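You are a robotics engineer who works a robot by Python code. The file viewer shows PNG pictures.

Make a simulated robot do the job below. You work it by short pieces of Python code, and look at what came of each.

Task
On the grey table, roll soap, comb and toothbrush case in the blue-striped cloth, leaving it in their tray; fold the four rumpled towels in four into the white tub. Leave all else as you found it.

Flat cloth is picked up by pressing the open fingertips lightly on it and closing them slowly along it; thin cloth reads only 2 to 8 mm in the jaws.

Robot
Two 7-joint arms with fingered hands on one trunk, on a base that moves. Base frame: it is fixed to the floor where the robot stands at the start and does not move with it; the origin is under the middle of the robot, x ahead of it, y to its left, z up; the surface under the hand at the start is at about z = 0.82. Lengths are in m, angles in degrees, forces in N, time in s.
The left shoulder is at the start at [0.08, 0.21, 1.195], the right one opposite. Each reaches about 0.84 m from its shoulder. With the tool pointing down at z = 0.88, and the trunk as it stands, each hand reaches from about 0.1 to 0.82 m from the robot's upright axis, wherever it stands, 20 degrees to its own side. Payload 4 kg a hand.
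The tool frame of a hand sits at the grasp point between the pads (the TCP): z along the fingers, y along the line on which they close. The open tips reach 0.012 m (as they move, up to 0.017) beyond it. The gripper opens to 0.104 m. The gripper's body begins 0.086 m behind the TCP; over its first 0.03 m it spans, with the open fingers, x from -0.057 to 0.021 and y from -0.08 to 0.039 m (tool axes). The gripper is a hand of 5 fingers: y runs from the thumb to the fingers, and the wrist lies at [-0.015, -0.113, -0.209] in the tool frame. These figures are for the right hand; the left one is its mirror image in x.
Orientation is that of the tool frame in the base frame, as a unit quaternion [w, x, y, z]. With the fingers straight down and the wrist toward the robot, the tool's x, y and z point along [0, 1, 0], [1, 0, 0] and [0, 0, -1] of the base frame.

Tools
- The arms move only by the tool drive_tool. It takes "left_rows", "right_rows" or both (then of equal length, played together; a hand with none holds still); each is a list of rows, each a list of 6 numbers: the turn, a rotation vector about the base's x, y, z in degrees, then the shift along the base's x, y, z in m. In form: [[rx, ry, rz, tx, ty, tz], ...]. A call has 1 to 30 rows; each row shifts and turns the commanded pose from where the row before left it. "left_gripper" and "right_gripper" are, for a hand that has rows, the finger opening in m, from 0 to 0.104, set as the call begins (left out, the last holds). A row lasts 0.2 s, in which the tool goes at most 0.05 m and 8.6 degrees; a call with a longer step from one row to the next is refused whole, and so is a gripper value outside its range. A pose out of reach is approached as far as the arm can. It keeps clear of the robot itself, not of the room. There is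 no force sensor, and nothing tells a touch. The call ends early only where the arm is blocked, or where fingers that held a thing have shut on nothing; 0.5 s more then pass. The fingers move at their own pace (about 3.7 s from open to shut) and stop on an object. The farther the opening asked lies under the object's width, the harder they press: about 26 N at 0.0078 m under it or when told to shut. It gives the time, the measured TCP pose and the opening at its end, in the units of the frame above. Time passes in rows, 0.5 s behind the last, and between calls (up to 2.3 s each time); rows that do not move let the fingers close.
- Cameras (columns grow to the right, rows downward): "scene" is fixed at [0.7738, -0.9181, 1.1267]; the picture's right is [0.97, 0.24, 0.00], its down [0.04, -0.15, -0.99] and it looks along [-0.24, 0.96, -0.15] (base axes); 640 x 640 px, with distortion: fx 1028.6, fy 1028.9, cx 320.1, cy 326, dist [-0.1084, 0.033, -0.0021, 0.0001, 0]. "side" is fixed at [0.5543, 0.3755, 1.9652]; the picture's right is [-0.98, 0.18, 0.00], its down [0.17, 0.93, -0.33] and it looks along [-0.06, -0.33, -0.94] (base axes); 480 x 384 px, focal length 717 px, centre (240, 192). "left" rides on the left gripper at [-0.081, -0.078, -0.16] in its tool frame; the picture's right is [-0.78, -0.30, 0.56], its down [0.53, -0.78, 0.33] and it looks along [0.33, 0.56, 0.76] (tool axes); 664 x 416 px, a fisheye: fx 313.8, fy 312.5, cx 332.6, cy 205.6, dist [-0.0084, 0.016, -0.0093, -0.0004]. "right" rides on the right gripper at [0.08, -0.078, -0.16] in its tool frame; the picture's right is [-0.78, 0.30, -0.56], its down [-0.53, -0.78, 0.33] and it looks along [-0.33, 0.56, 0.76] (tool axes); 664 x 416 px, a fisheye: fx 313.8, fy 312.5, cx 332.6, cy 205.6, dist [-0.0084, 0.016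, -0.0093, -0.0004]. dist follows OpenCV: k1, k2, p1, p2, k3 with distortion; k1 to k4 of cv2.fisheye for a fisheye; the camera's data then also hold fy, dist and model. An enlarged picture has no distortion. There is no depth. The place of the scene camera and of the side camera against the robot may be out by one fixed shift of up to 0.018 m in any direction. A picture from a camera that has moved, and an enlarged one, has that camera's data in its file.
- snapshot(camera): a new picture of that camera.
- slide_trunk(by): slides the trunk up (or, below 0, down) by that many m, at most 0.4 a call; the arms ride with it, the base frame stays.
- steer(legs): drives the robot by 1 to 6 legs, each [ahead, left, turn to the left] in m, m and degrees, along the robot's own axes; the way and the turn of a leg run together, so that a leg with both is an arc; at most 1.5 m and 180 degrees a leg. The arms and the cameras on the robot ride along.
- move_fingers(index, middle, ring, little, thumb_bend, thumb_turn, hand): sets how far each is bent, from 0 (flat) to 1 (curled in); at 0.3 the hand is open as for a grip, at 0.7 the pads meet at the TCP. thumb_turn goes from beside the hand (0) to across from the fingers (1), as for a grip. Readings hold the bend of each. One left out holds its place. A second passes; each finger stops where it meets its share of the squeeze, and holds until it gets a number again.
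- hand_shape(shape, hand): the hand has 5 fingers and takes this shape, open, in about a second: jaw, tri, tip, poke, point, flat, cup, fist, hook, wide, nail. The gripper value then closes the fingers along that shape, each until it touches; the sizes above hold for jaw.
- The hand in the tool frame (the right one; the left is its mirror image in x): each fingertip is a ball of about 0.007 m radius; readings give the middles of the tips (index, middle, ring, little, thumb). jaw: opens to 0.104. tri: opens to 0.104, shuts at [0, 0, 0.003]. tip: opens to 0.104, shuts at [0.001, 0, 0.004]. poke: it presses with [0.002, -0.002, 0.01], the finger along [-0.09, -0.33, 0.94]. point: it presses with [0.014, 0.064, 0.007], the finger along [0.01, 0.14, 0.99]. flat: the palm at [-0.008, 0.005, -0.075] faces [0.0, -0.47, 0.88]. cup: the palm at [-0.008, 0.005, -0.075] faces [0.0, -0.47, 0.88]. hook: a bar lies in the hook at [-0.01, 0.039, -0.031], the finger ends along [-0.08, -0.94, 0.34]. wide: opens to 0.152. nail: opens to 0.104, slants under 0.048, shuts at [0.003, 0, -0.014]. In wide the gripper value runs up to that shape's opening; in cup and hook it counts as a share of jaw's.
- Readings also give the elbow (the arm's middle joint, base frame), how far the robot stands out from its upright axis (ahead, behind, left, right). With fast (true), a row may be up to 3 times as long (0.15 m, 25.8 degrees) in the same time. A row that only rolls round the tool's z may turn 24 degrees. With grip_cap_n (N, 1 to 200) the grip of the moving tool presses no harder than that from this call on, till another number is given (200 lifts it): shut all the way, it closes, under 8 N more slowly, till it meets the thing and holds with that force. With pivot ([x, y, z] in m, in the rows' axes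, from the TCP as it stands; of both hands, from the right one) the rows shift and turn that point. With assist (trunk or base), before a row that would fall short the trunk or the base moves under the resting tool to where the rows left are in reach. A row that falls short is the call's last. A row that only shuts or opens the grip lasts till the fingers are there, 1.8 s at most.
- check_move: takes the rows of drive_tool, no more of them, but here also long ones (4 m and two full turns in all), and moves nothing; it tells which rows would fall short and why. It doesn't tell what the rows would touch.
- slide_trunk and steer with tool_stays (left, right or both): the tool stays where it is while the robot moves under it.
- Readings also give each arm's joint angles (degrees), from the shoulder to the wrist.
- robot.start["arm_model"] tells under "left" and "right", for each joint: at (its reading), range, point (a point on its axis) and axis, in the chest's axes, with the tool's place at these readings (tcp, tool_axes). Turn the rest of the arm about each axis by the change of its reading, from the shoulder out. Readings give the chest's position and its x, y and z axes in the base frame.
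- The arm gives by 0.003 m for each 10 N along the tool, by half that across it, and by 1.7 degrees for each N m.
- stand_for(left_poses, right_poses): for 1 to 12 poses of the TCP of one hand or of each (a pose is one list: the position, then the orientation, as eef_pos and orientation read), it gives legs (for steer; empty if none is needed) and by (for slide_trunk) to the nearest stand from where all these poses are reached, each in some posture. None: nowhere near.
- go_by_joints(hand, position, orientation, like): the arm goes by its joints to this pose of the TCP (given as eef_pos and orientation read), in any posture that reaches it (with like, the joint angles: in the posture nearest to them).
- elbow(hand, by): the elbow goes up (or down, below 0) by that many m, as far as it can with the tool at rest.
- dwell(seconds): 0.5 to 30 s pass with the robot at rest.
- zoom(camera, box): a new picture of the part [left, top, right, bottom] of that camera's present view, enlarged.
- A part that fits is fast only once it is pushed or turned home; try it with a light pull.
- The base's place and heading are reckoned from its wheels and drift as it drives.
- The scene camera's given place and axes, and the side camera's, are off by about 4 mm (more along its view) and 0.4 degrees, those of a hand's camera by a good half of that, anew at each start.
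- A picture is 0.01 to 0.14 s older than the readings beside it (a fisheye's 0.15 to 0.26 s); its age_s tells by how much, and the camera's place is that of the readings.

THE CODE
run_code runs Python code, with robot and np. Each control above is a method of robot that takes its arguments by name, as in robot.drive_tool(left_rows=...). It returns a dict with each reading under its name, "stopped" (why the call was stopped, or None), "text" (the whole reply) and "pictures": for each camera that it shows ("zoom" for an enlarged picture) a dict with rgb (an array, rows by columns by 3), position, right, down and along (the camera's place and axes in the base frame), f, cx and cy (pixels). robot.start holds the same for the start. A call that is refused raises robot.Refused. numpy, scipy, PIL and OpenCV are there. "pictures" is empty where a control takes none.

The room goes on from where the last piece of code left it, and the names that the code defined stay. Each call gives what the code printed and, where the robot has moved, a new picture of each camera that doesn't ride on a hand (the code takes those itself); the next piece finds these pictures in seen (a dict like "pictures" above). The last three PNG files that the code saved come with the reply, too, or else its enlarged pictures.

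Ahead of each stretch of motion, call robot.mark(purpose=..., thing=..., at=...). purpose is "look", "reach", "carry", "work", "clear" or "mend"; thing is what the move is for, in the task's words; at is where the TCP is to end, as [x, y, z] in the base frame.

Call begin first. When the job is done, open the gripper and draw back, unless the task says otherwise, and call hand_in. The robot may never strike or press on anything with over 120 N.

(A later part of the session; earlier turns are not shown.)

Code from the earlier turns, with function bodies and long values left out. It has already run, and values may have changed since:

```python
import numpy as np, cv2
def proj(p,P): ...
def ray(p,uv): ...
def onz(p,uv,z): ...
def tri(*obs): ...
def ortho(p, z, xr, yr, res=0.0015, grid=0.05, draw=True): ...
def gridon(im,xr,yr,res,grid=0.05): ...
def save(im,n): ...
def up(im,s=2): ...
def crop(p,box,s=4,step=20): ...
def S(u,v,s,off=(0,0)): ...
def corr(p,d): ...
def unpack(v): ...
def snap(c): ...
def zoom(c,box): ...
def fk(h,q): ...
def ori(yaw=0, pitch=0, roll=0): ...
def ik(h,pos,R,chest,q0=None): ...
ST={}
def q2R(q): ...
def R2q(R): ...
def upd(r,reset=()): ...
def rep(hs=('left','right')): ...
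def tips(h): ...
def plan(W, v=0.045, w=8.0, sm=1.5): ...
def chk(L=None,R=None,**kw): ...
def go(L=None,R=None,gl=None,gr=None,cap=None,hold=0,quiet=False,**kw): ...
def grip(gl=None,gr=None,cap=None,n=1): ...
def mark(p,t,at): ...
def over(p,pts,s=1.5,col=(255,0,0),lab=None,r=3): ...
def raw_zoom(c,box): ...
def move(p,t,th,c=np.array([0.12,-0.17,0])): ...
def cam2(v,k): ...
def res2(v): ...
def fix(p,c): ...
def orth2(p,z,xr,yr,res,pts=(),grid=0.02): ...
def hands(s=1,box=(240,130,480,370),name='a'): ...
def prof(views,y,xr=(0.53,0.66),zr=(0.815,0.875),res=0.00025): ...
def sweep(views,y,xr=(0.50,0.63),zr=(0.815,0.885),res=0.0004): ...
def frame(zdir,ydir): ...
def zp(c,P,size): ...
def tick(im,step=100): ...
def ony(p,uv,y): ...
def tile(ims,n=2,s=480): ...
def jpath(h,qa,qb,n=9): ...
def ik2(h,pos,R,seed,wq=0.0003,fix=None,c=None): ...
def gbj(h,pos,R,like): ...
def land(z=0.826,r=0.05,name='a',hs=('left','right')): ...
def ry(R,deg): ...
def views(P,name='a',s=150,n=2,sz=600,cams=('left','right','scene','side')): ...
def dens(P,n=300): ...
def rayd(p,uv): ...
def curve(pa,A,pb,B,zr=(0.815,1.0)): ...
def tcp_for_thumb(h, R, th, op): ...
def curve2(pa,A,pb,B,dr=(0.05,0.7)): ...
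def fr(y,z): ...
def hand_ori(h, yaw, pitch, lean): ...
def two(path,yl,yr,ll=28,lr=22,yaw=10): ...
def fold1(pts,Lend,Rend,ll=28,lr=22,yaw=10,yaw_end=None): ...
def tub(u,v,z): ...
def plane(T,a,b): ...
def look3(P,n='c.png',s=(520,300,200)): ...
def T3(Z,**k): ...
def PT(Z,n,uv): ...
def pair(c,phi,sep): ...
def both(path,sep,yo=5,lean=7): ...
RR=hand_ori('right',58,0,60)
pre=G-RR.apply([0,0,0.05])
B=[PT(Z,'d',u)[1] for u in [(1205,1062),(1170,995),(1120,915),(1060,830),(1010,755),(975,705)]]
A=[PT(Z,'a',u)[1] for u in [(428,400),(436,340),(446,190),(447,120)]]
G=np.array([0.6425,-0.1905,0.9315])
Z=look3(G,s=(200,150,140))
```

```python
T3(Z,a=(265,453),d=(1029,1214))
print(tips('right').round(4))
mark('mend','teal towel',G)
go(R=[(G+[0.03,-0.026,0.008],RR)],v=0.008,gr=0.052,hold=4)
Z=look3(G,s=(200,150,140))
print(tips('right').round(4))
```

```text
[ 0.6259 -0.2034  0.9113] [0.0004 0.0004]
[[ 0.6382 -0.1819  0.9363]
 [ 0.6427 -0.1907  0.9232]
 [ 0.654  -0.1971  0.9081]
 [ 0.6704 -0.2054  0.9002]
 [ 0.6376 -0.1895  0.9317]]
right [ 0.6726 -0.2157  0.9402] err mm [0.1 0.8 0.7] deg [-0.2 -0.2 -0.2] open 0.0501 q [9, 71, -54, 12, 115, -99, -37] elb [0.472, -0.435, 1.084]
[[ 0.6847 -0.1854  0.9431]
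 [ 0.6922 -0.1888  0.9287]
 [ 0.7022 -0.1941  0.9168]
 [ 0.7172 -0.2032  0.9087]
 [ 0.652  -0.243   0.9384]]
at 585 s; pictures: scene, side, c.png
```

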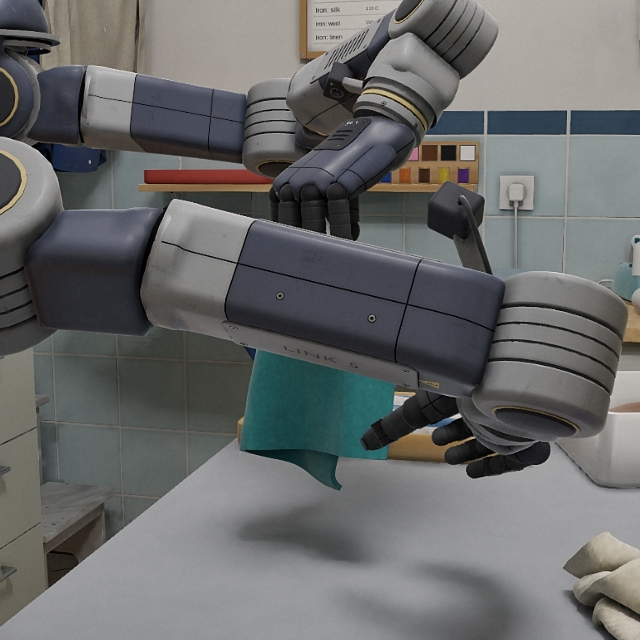

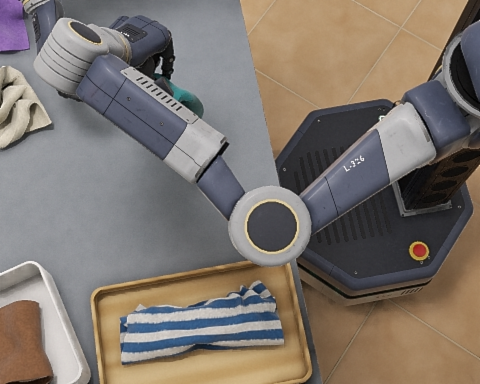

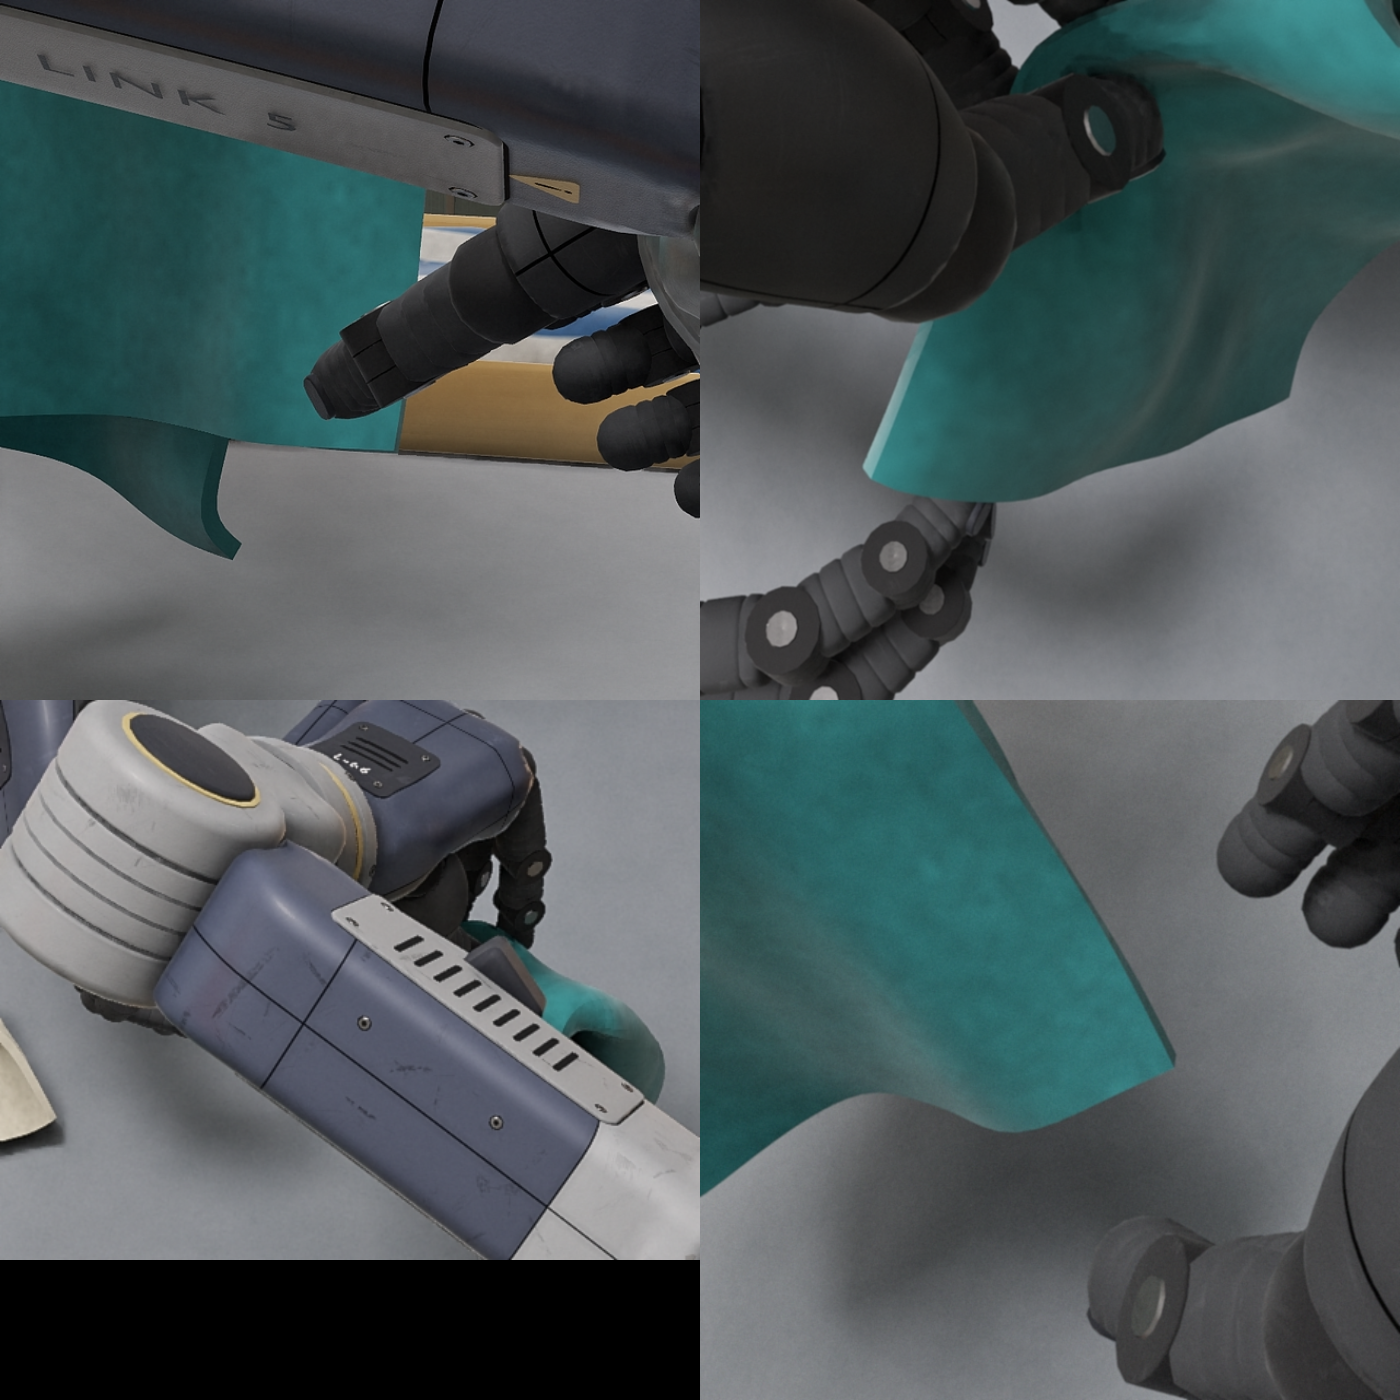

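```python
C1=T3(Z,a=(397,452),d=(1174,1064))
A=[PT(Z,'d',u)[1] for u in [(1120,1090),(1060,1118),(1010,1131),(950,1112),(880,1092)]]
B=[PT(Z,'a',u)[1] for u in [(397,452),(330,450),(270,445),(230,438),(180,425),(130,416),(60,415)]]
curve2(Z[3],A,Z[0],B,(0.15,0.32))
A=[PT(Z,'d',u)[1] for u in [(1150,1010),(1110,930),(1060,850),(1010,775)]]
B=[PT(Z,'a',u)[1] for u in [(399,452),(405,400),(417,290),(427,190)]]
curve2(Z[3],A,Z[0],B,(0.15,0.32))
print(Z[3]['position'],Z[1]['position'])
im=over(Z[3],tips('right'),1); im2=over(Z[0],tips('right'),1); im3=over(Z[1],list(tips('right'))+[C1],1)
save(tile([im,im2,im3],3,600),'a.png')
```

```text
[ 0.651  -0.1893  0.9096] [0.0014 0.0014]
(398.40000000000003, 369.9428571428572) [ 0.638  -0.1884  0.9084] 0.3
(341.4857142857143, 396.5028571428572) [ 0.6258 -0.1888  0.9088] 0.3
(294.0571428571429, 408.8342857142857) [ 0.6157 -0.1868  0.909 ] 0.5
(237.14285714285717, 390.81142857142856) [ 0.6025 -0.1755  0.9077] 0.2
(170.74285714285716, 371.84000000000003) [ 0.5848 -0.1602  0.9048] 0.4
(426.8571428571429, 294.0571428571429) [ 0.6563 -0.1969  0.9344] 0.1
(388.9142857142857, 218.17142857142858) [ 0.6556 -0.1859  0.9437] 0.0
(341.4857142857143, 142.2857142857143) [ 0.6565 -0.1824  0.9606] 0.1
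(294.0571428571429, 71.14285714285715) [ 0.6501 -0.1615  0.9623] 14.9
[ 0.71515456 -0.33271351  1.08856585] [ 0.58035859 -0.04142823  1.18592063]
at 585 s; pictures: a.png
```

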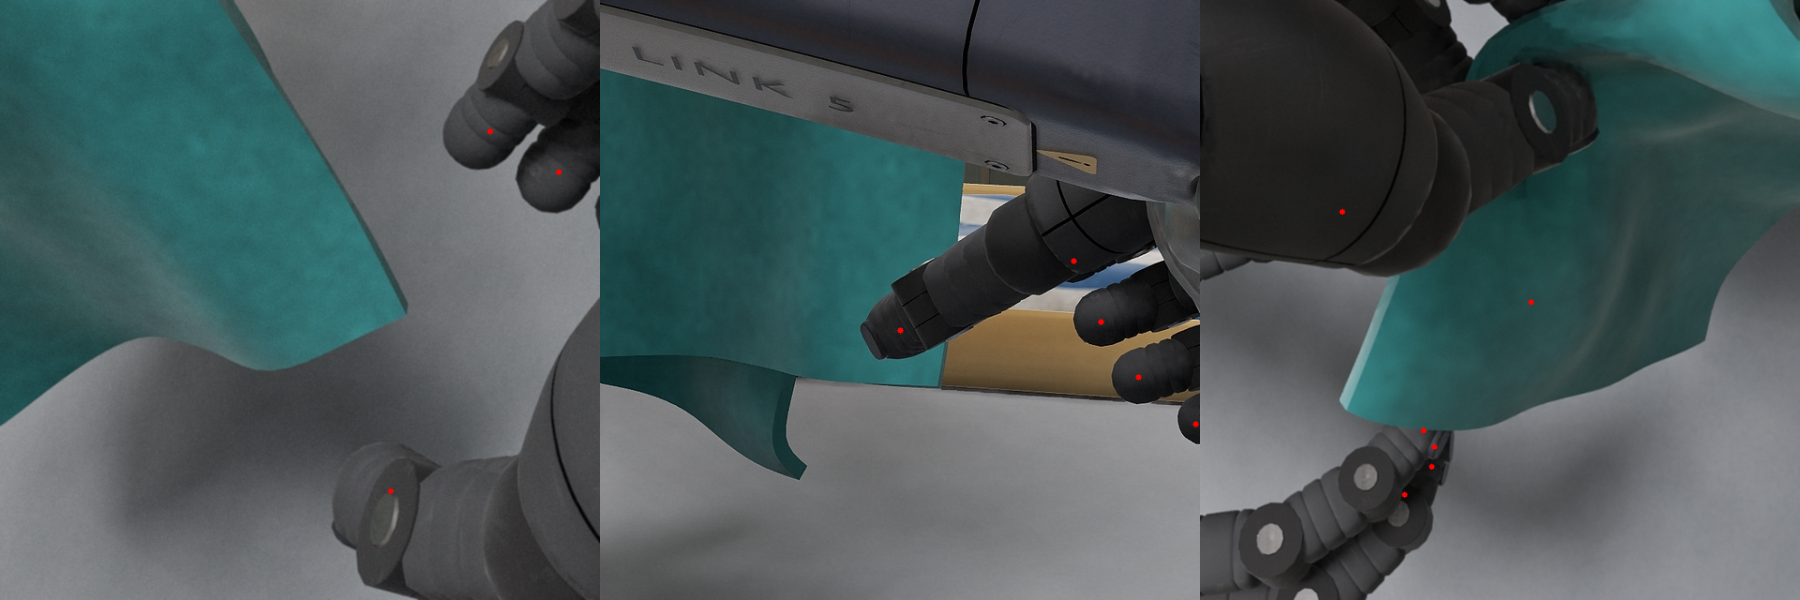

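```python
RR=hand_ori('right',64,0,58)
G=np.array([0.636,-0.188,0.929])
W=[((0.664,-0.192,0.936),RR),(G,RR)]
chk(R=W,v=0.012,w=4)
go(R=W,v=0.012,w=4)
Z=look3(G,s=(200,150,140)); print(tips('right').round(4))
```

```text
7 rows: every row is in reach
right fingertips at the last pose, as now bent (base frame): [[0.644, -0.156, 0.932], [0.653, -0.159, 0.918], [0.664, -0.163, 0.906], [0.681, -0.17, 0.899], [0.619, -0.217, 0.928]]
right [ 0.6363 -0.187   0.9293] err mm [0.3 1.  0.3] deg [-0.1 -0.1  0.1] open 0.0501 q [11, 66, -58, 26, 115, -96, -33] elb [0.46, -0.445, 1.063]
[[ 0.6448 -0.1555  0.932 ]
 [ 0.6531 -0.1583  0.9179]
 [ 0.664  -0.1625  0.9063]
 [ 0.6801 -0.17    0.8989]
 [ 0.6189 -0.2165  0.9274]]
at 588 s; pictures: scene, side, c.png
```

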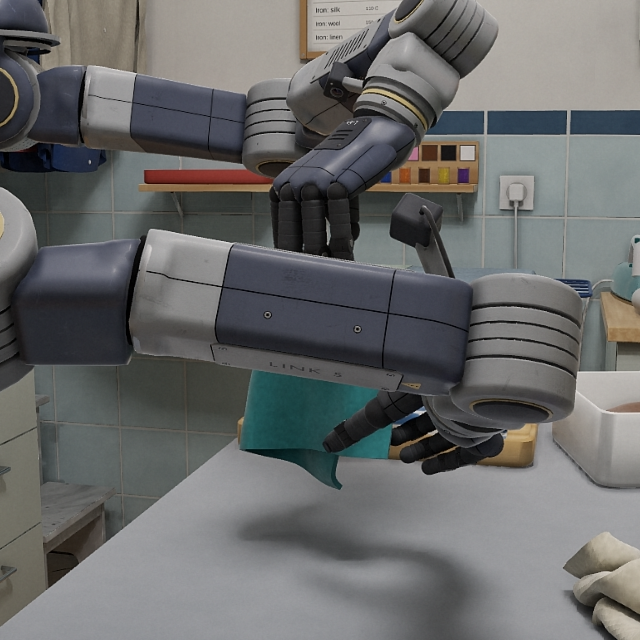

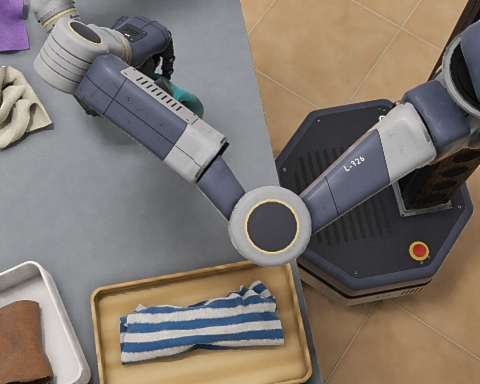

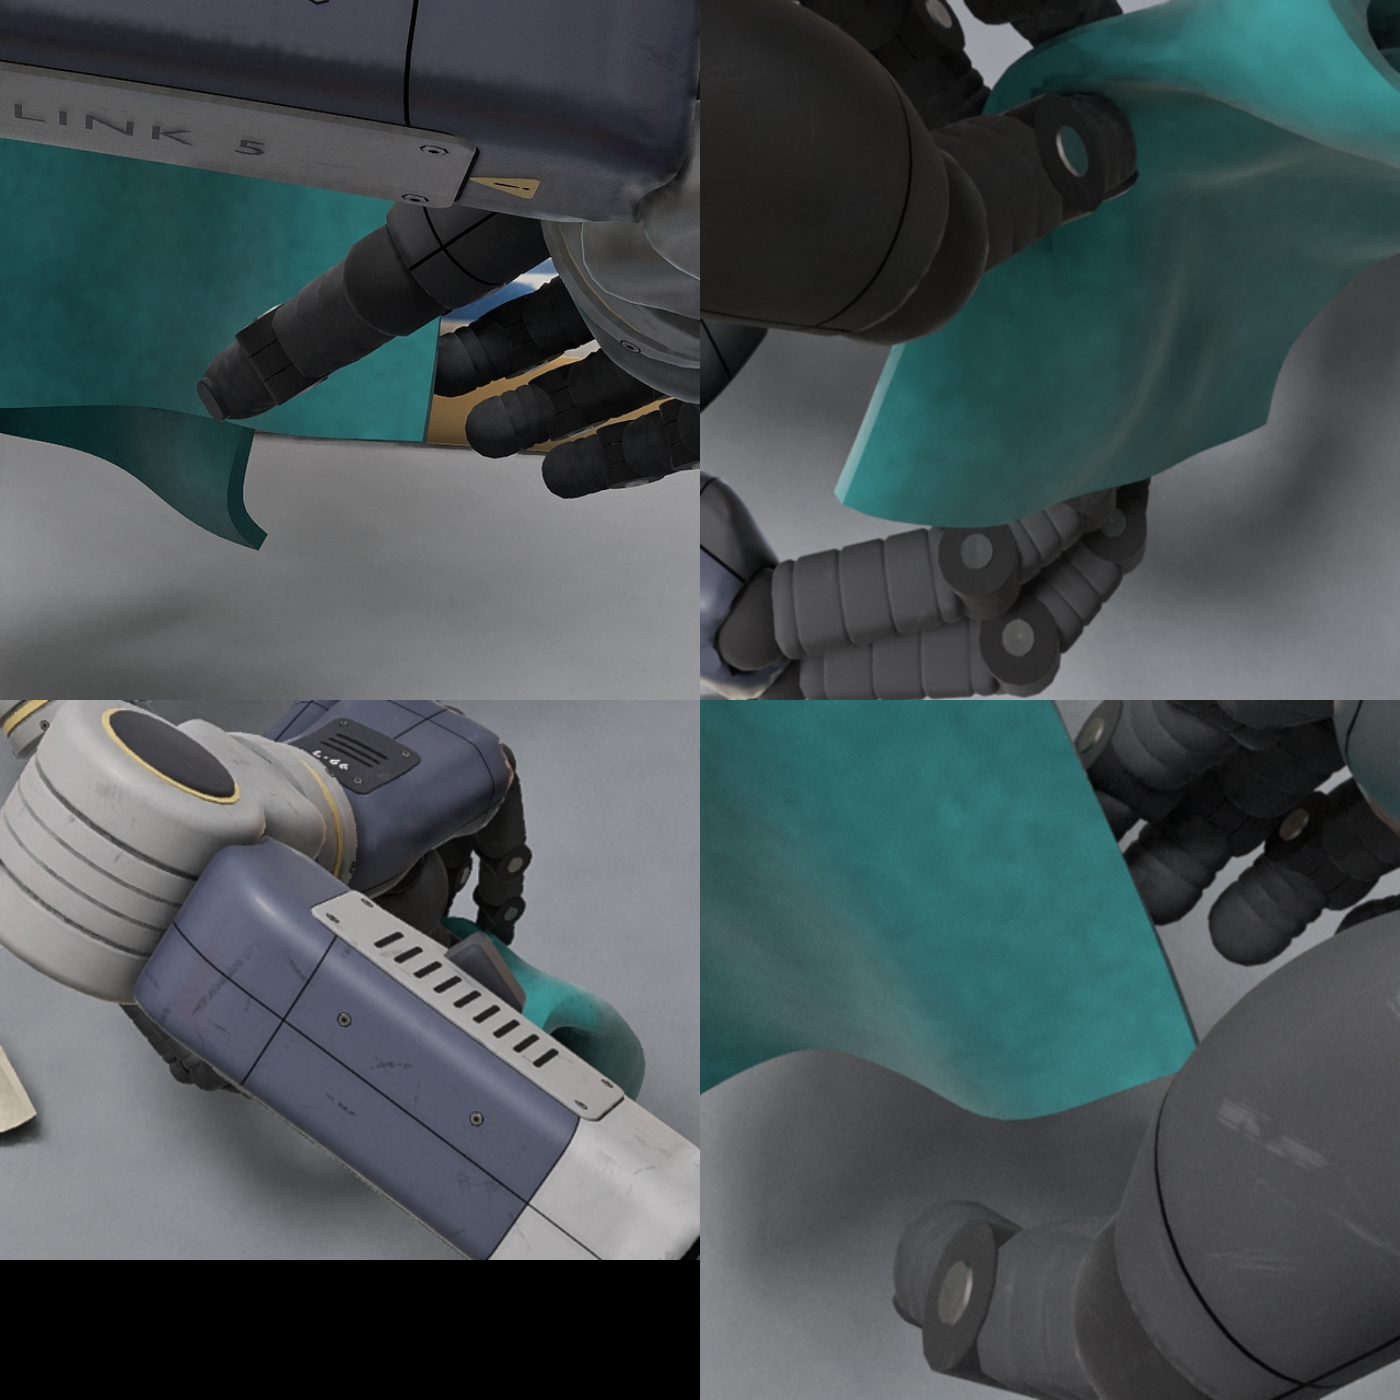

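```python
grip(gr=0.0,cap=22,n=3)
Rl=ori(-130,0)
L=[((0.587,-0.16,1.015),Rl),((0.58,-0.18,0.995),Rl)]
R=[((0.65,-0.225,0.96),hand_ori('right',64,0,48)),((0.652,-0.257,1.012),hand_ori('right',66,0,36))]
chk(L=L,R=R,v=0.015,w=4)
Z=look3(G,s=(200,150,140))
```

```text
right [ 0.6364 -0.1871  0.9293] err mm [0.4 0.9 0.3] deg [-0.1 -0.1  0.1] open 0.0 q [11, 66, -58, 26, 115, -96, -33] elb [0.46, -0.445, 1.062]
9 rows: every row is in reach
left fingertips at the last pose, as now bent (base frame): [[0.564, -0.178, 0.99], [0.585, -0.192, 0.991], [0.601, -0.199, 0.995], [0.61, -0.21, 1.007], [0.579, -0.169, 0.992]]
right fingertips at the last pose, as now bent (base frame): [[0.646, -0.249, 1.012], [0.659, -0.255, 1.003], [0.672, -0.266, 0.996], [0.691, -0.271, 0.997], [0.646, -0.263, 1.01]]
at 591 s; pictures: scene, side, c.png
```

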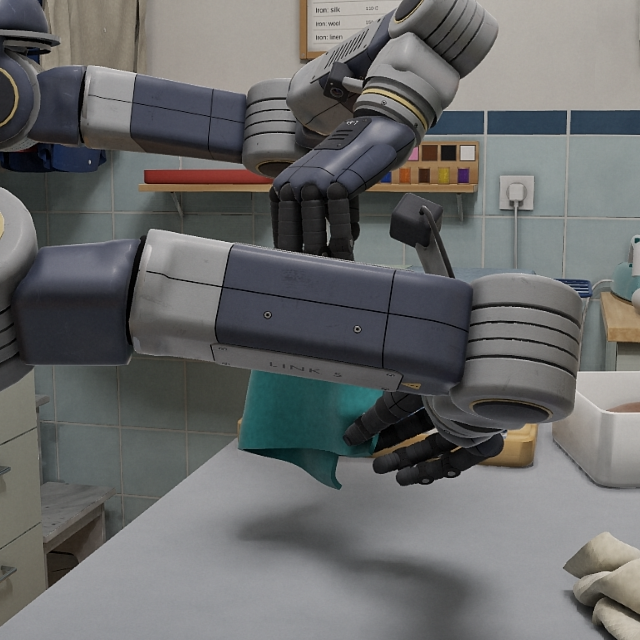

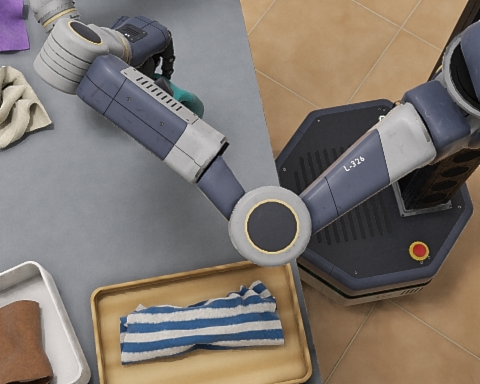

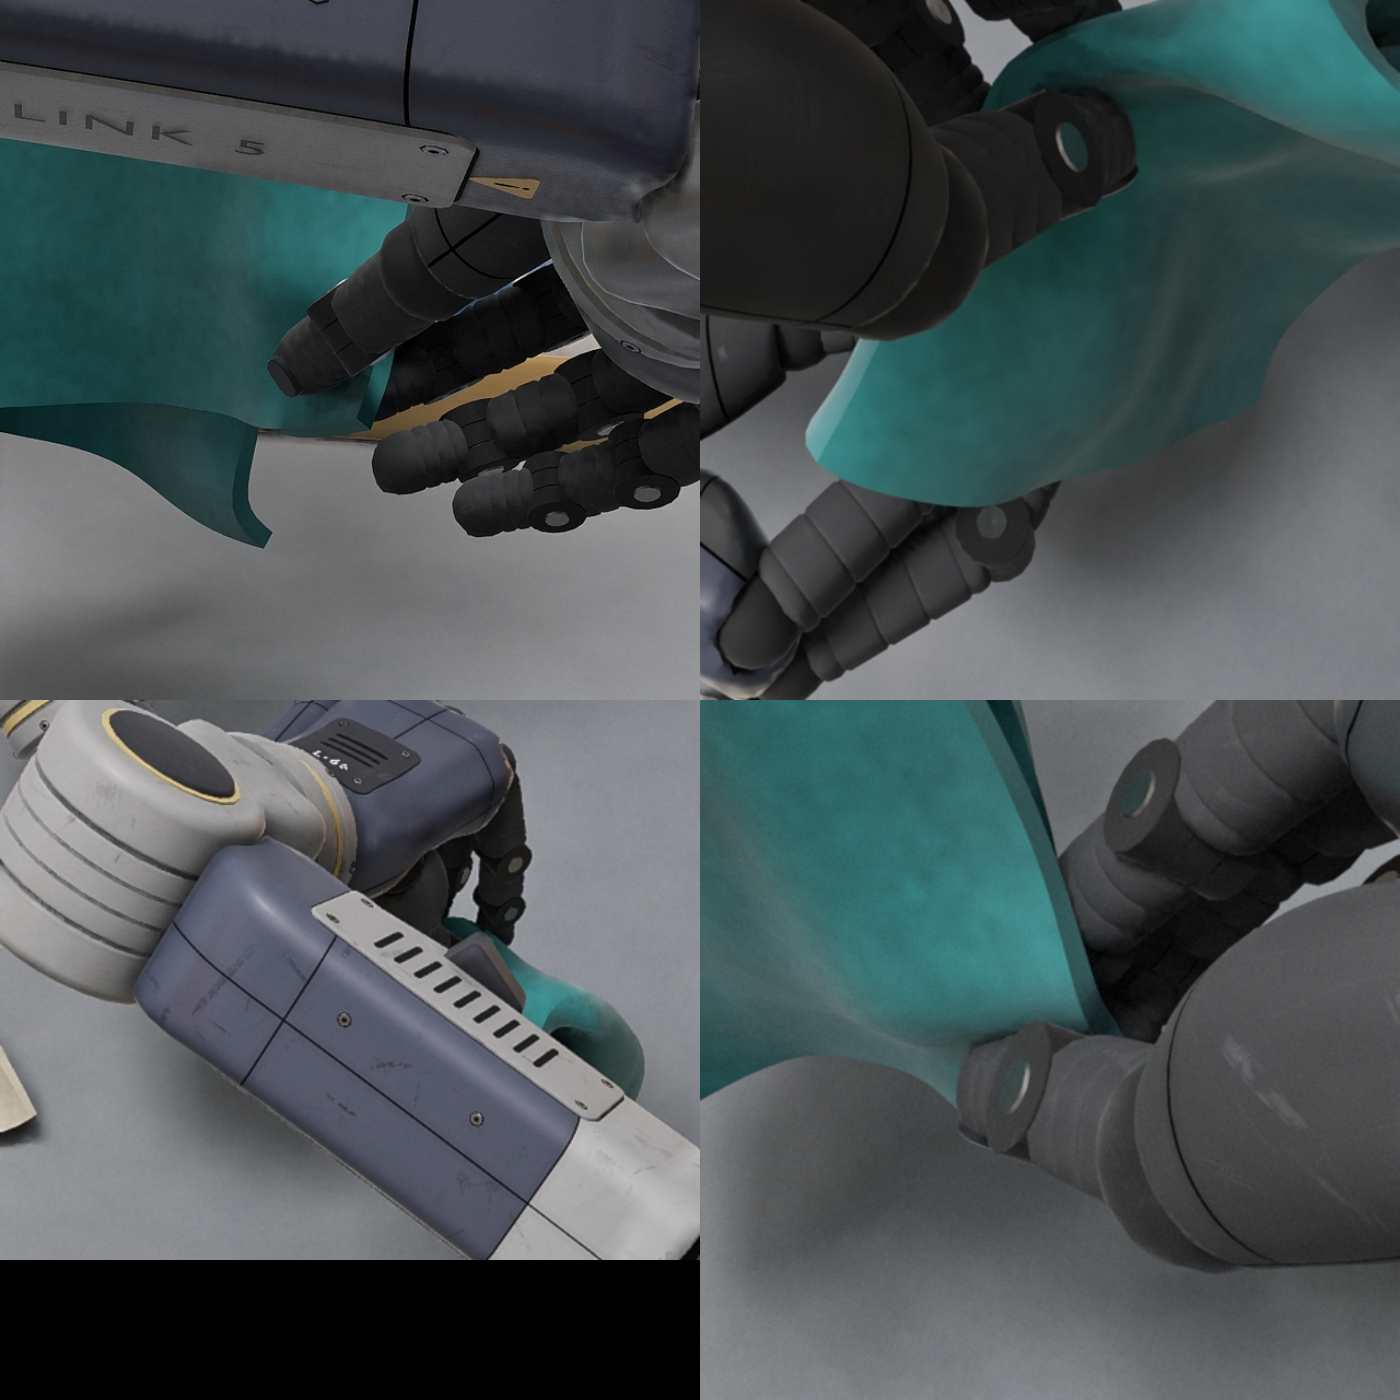

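```python
mark('mend','teal towel',(0.66,-0.27,1.10))
go(L=L,R=R,v=0.015,w=4)
grip(gl=0.04)
L=[((0.585,-0.15,1.03),ori(-120,0)),((0.60,-0.05,1.03),ori(-80,0)),((0.61,0.04,1.0),hand_ori('left',35,4,25))]
R=[((0.657,-0.268,1.035),hand_ori('right',68,0,28)),((0.66,-0.275,1.085),hand_ori('right',72,0,15)),((0.66,-0.25,1.118),hand_ori('right',76,0,5))]
go(L=L,R=R,v=0.022,w=6,hold=3)
Z=look3((0.65,-0.23,0.95),s=(520,260,200))
```

```text
left [ 0.5791 -0.1809  0.9951] err mm [-0.9 -0.9  0.1] deg [ 0.3 -0.1 -0.1] open 0.0 q [14, 82, -75, 65, 112, -93, -76] elb [0.482, 0.132, 1.148]
right [ 0.6518 -0.2563  1.0123] err mm [-0.2  0.7  0.3] deg [ 0.1 -0.   0. ] open 0.0 q [25, 75, -60, 50, 108, -95, -29] elb [0.45, -0.515, 1.105]
left [ 0.5789 -0.1806  0.9948] err mm [-1.1 -0.6 -0.2] deg [ 0.4 -0.  -0.1] open 0.0417 q [14, 82, -75, 65, 112, -93, -76] elb [0.482, 0.132, 1.148]
left [0.6097 0.0385 1.0003] err mm [-0.3 -1.5  0.3] deg [ 0.   0.2 -0. ] open 0.0412 q [66, 74, -77, 90, 106, -67, -10] elb [0.296, 0.314, 1.107]
right [ 0.6603 -0.2492  1.1182] err mm [0.3 0.8 0.2] deg [ 0.1  0.2 -0. ] open 0.0 q [27, 88, -57, 66, 101, -92, -33] elb [0.457, -0.528, 1.175]
at 600 s; pictures: scene, side, c.png
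```

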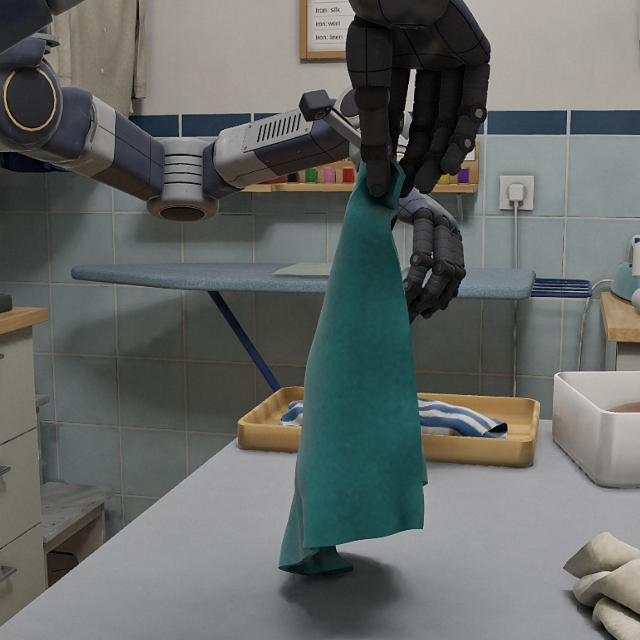

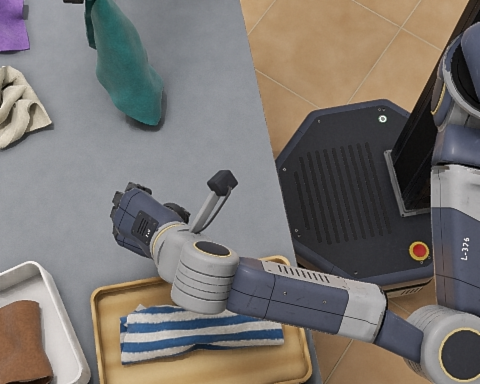

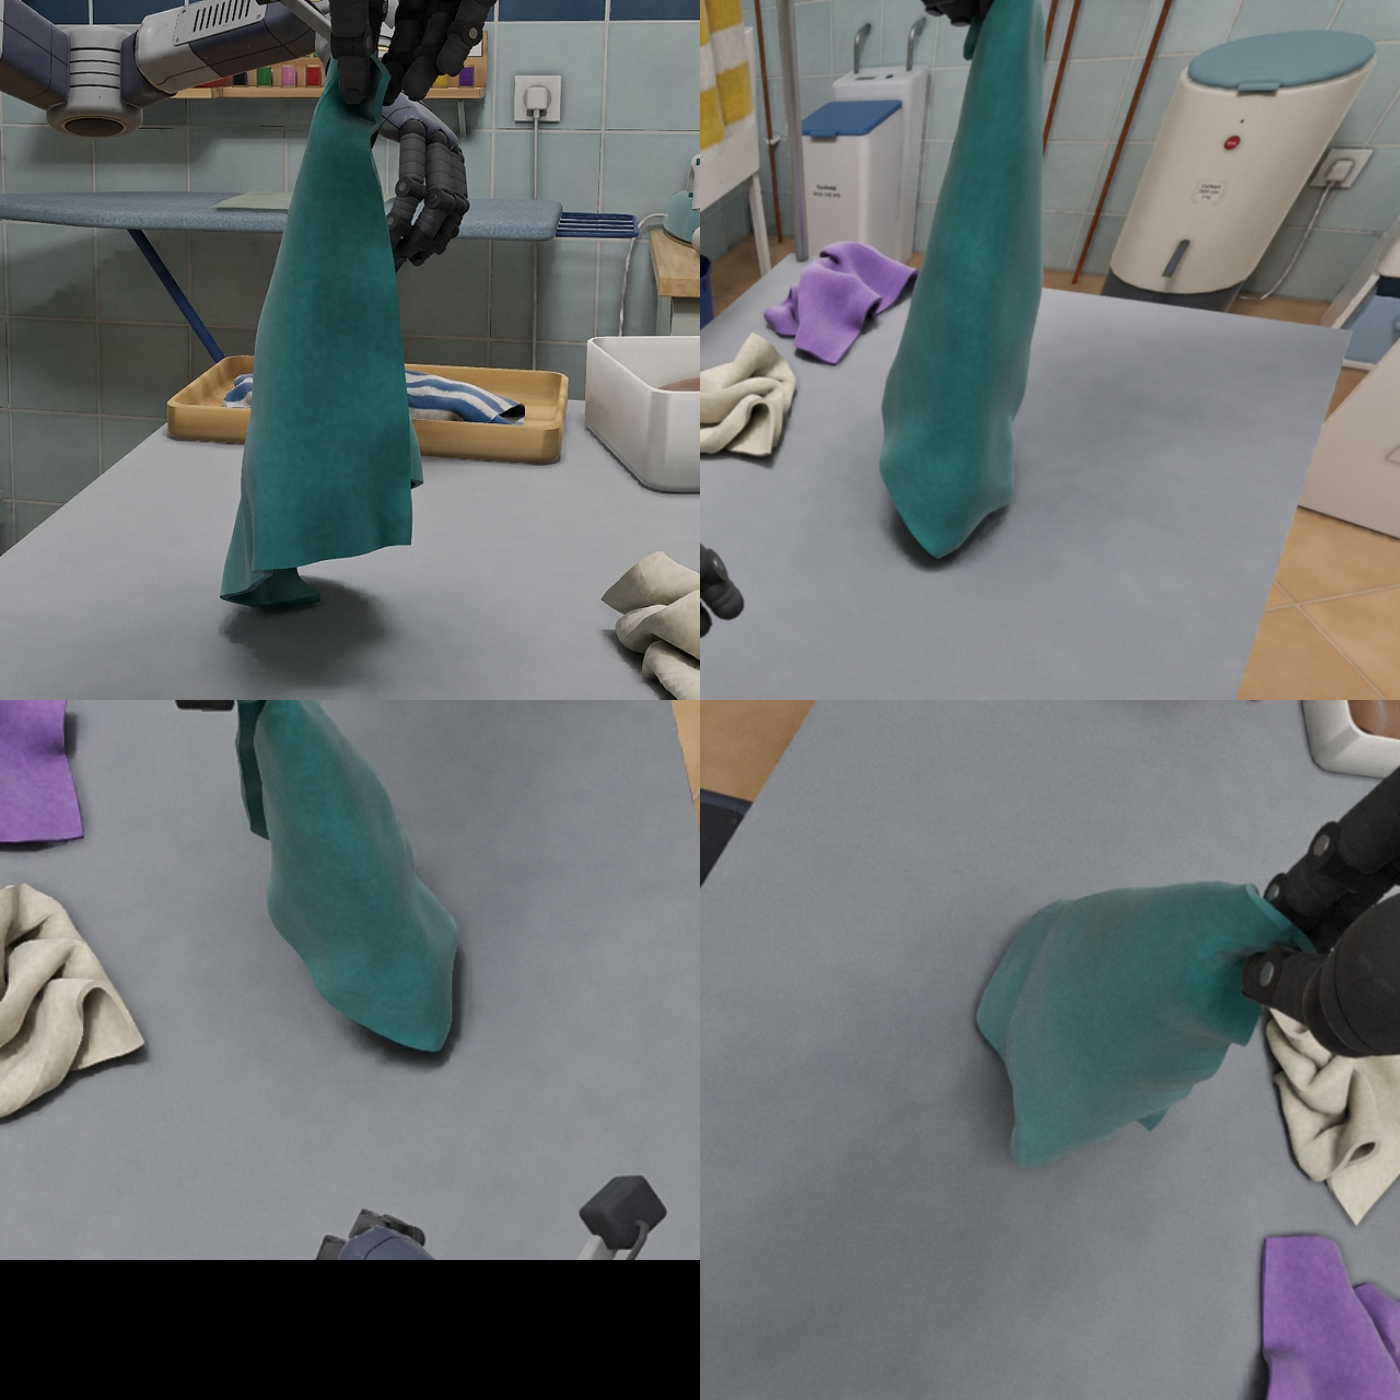

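```python
Z=look3((0.67,-0.22,0.90),s=(200,160,110))
for yaw,lean in [(110,0),(130,0),(145,0),(130,-20),(145,-20)]:
    print(yaw,lean,ik2('right',np.array([0.57,-0.2,1.11]),hand_ori('right',yaw,0,lean),ST['right_joint angles']))
```

```text
110 0 (array([  21.96337745,   85.17236003,  -55.83432037,   76.02716723,
        107.86694045, -100.04252106,  -49.50063856]), np.float64(1.7544805715553676e-06), array([ 0.46972445, -0.50348909,  1.15773073]))
130 0 (array([  15.18107144,   86.62810261,  -55.35727052,   65.69785868,
        110.74089152, -110.78634413,  -67.97073895]), np.float64(7.507202905488783e-06), array([ 0.48361167, -0.4708175 ,  1.16521388]))
145 0 (array([  12.10529167,   91.90930061,  -63.46271456,   58.49374705,
        117.87808293, -114.99999997,  -83.46508961]), np.float64(1.7971678905611485e-05), array([ 0.48917517, -0.45712997,  1.19529016]))
130 -20 (array([ 25.62944958,  80.19514508, -51.88980489,  83.7911569 ,
       106.96797445, -98.26686618, -74.00292748]), np.float64(5.44104122178869e-06), array([ 0.4574388 , -0.51783257,  1.13088904]))
145 -20 (array([  20.76949948,   81.2092931 ,  -50.79434324,   75.16957222,
        110.36982827, -107.10634639,  -88.01424428]), np.float64(8.132241751589023e-06), array([ 0.46950682, -0.495621  ,  1.13583007]))
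at 600 s; pictures: c.png
```

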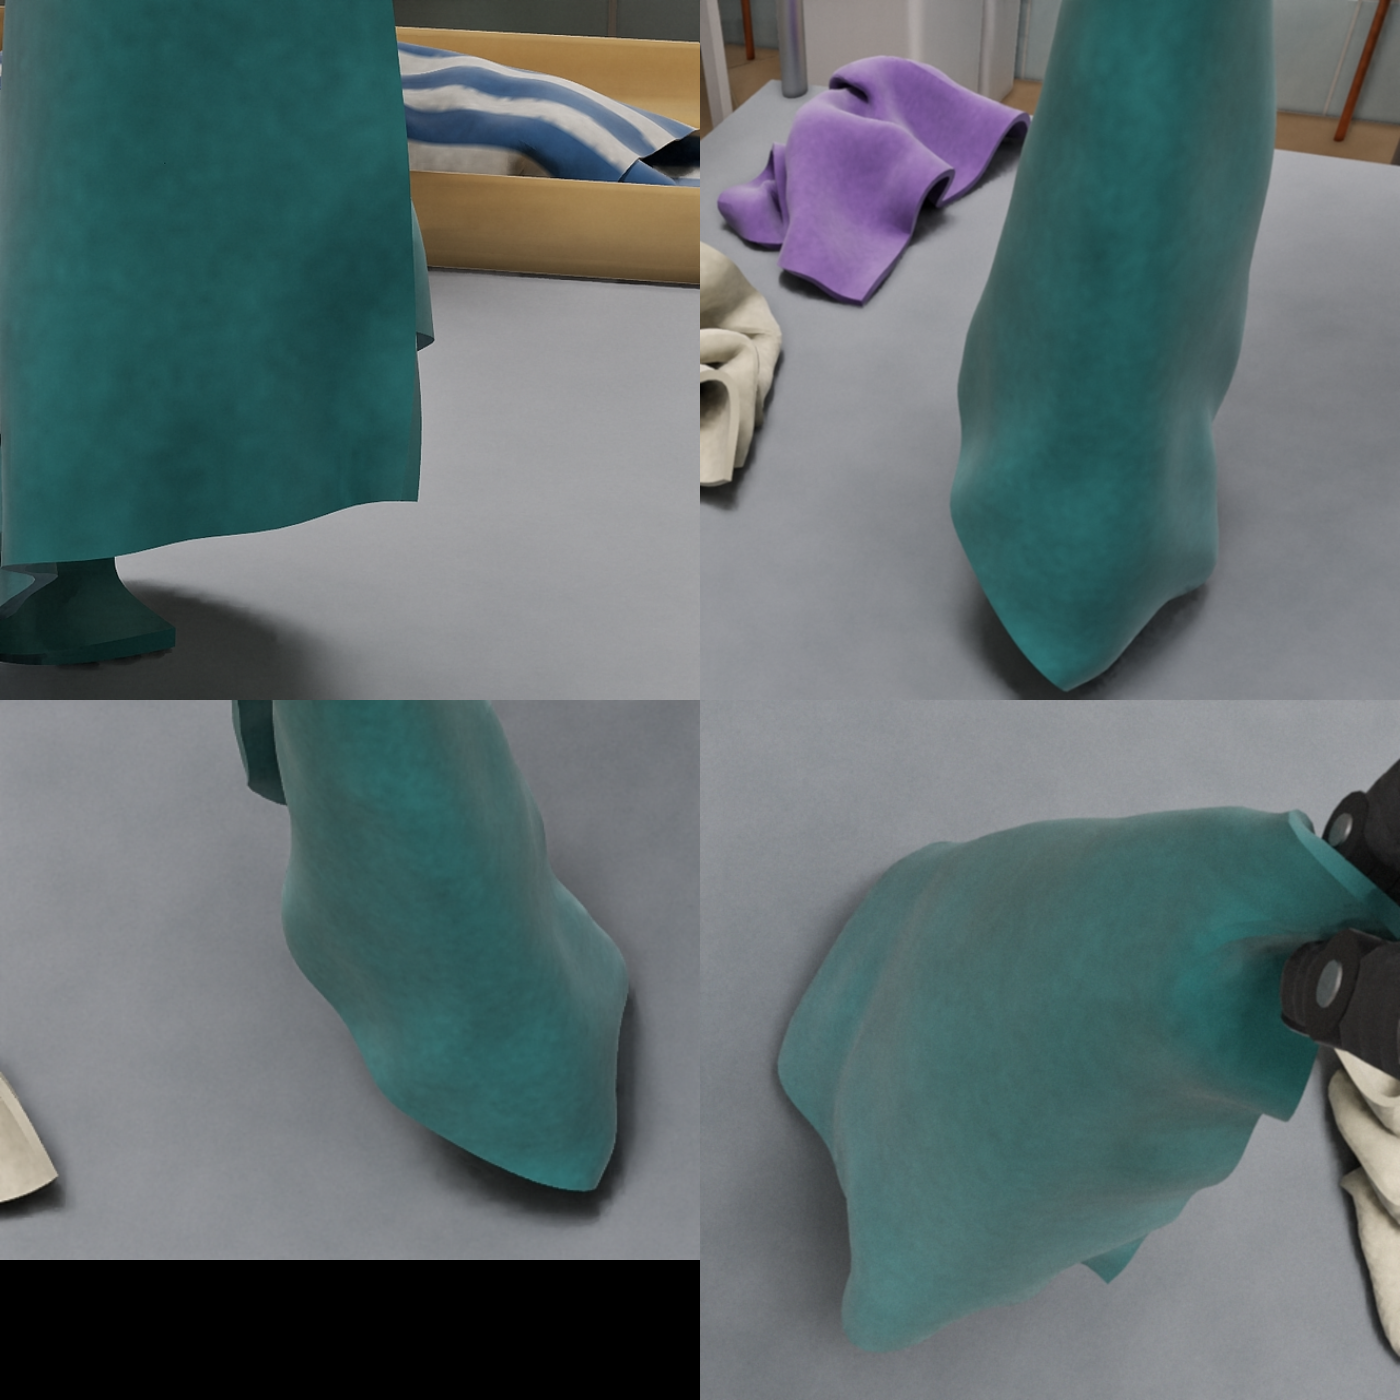

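```python
R=[((0.62,-0.25,1.13),hand_ori('right',108,0,-10)),((0.585,-0.235,1.13),hand_ori('right',140,0,-25)),((0.595,-0.205,1.115),hand_ori('right',142,0,-25))]
chk(R=R,v=0.015,w=6)
mark('mend','teal towel',R[-1][0])
go(R=R,v=0.015,w=6,hold=4)
Z=look3((0.60,-0.19,0.95),s=(520,260,200))
```

```text
16 rows: every row is in reach
right fingertips at the last pose, as now bent (base frame): [[0.588, -0.204, 1.108], [0.598, -0.193, 1.116], [0.61, -0.186, 1.127], [0.614, -0.176, 1.145], [0.601, -0.209, 1.112]]
right [ 0.5947 -0.2043  1.1153] err mm [-0.3  0.7  0.3] deg [ 0.2  0.2 -0.3] open 0.0 q [25, 83, -54, 74, 113, -101, -92] elb [0.461, -0.516, 1.146]
at 605 s; pictures: scene, side, c.png
```

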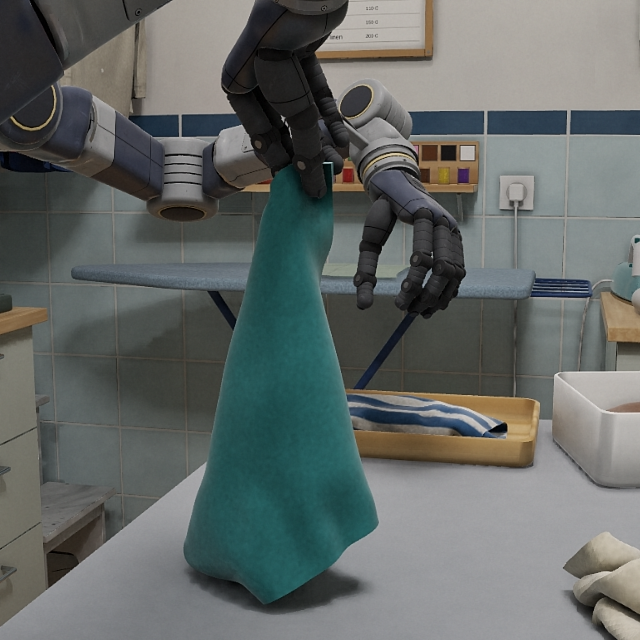

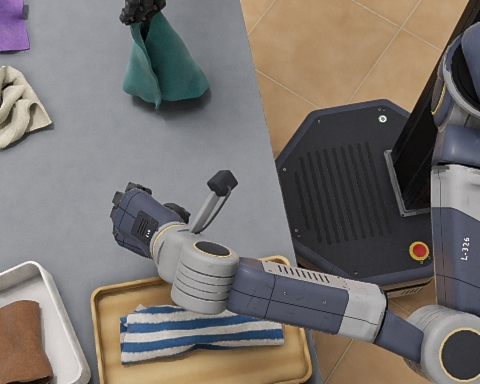

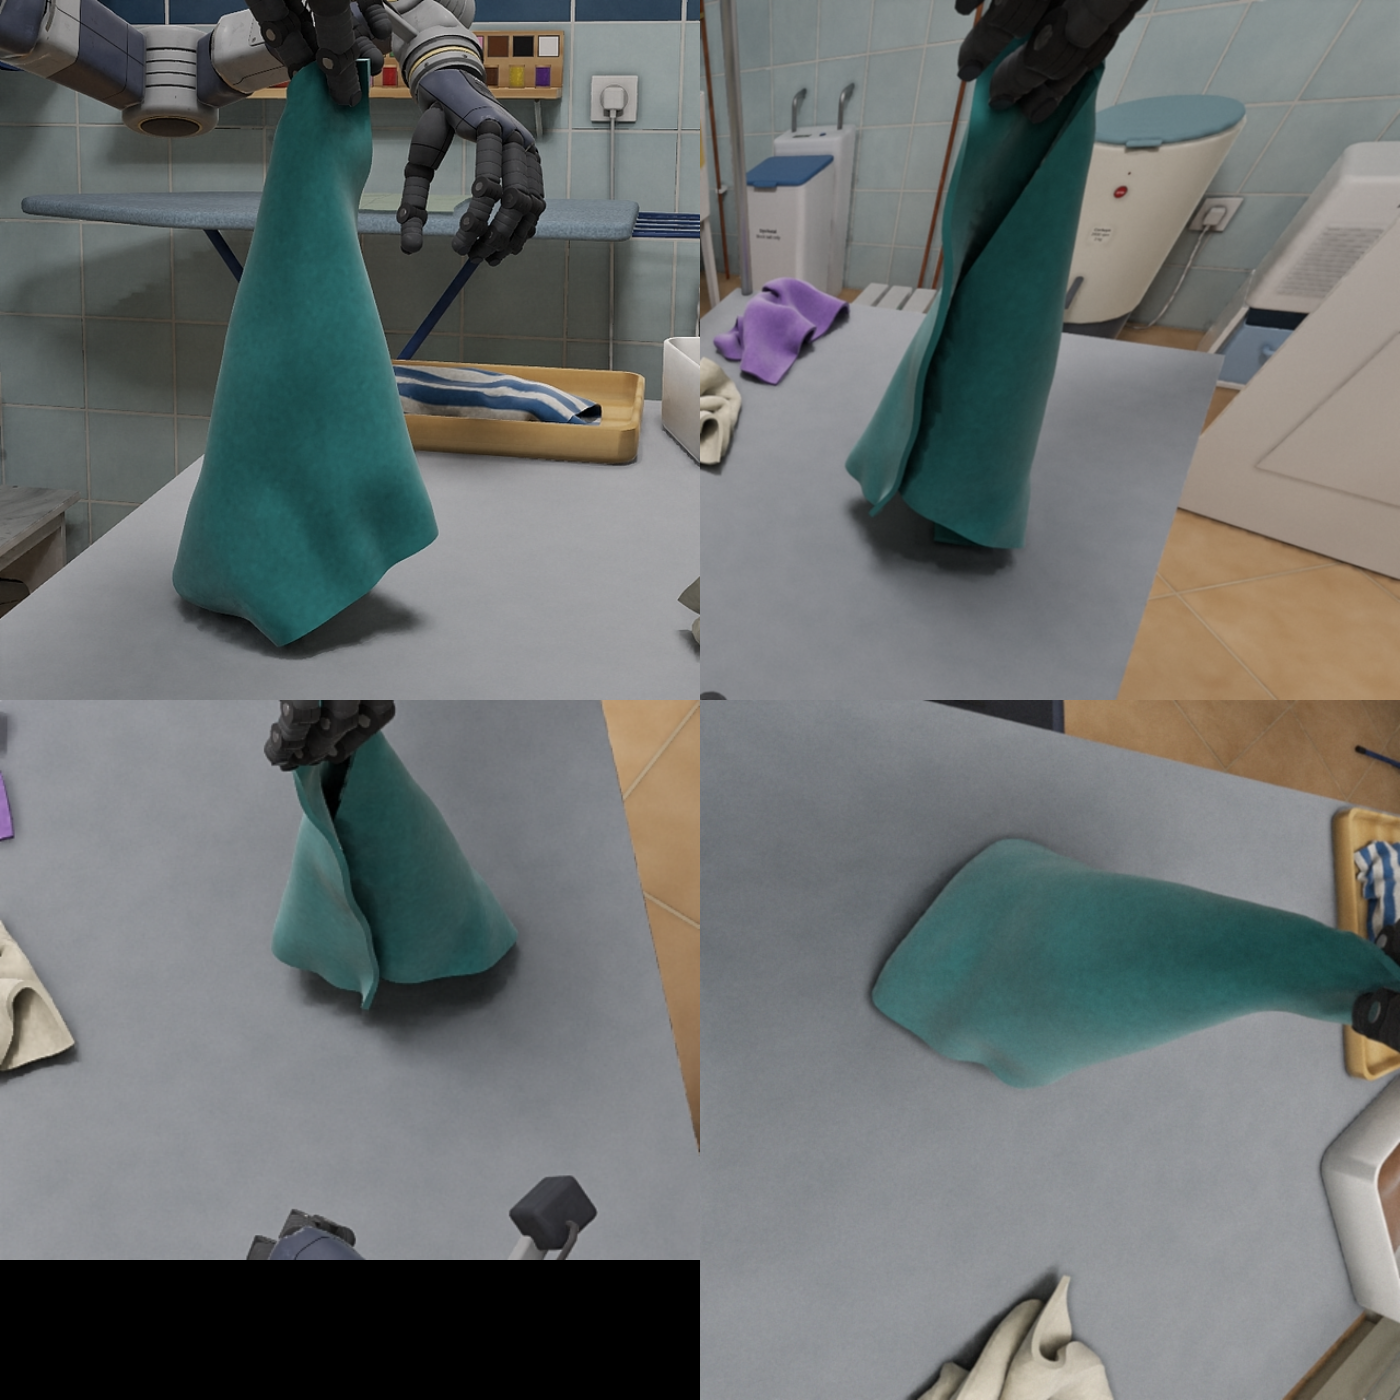

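```python
Z=look3((0.60,-0.17,0.89),s=(220,100,80))
```

```text
at 607 s; pictures: c.png
```

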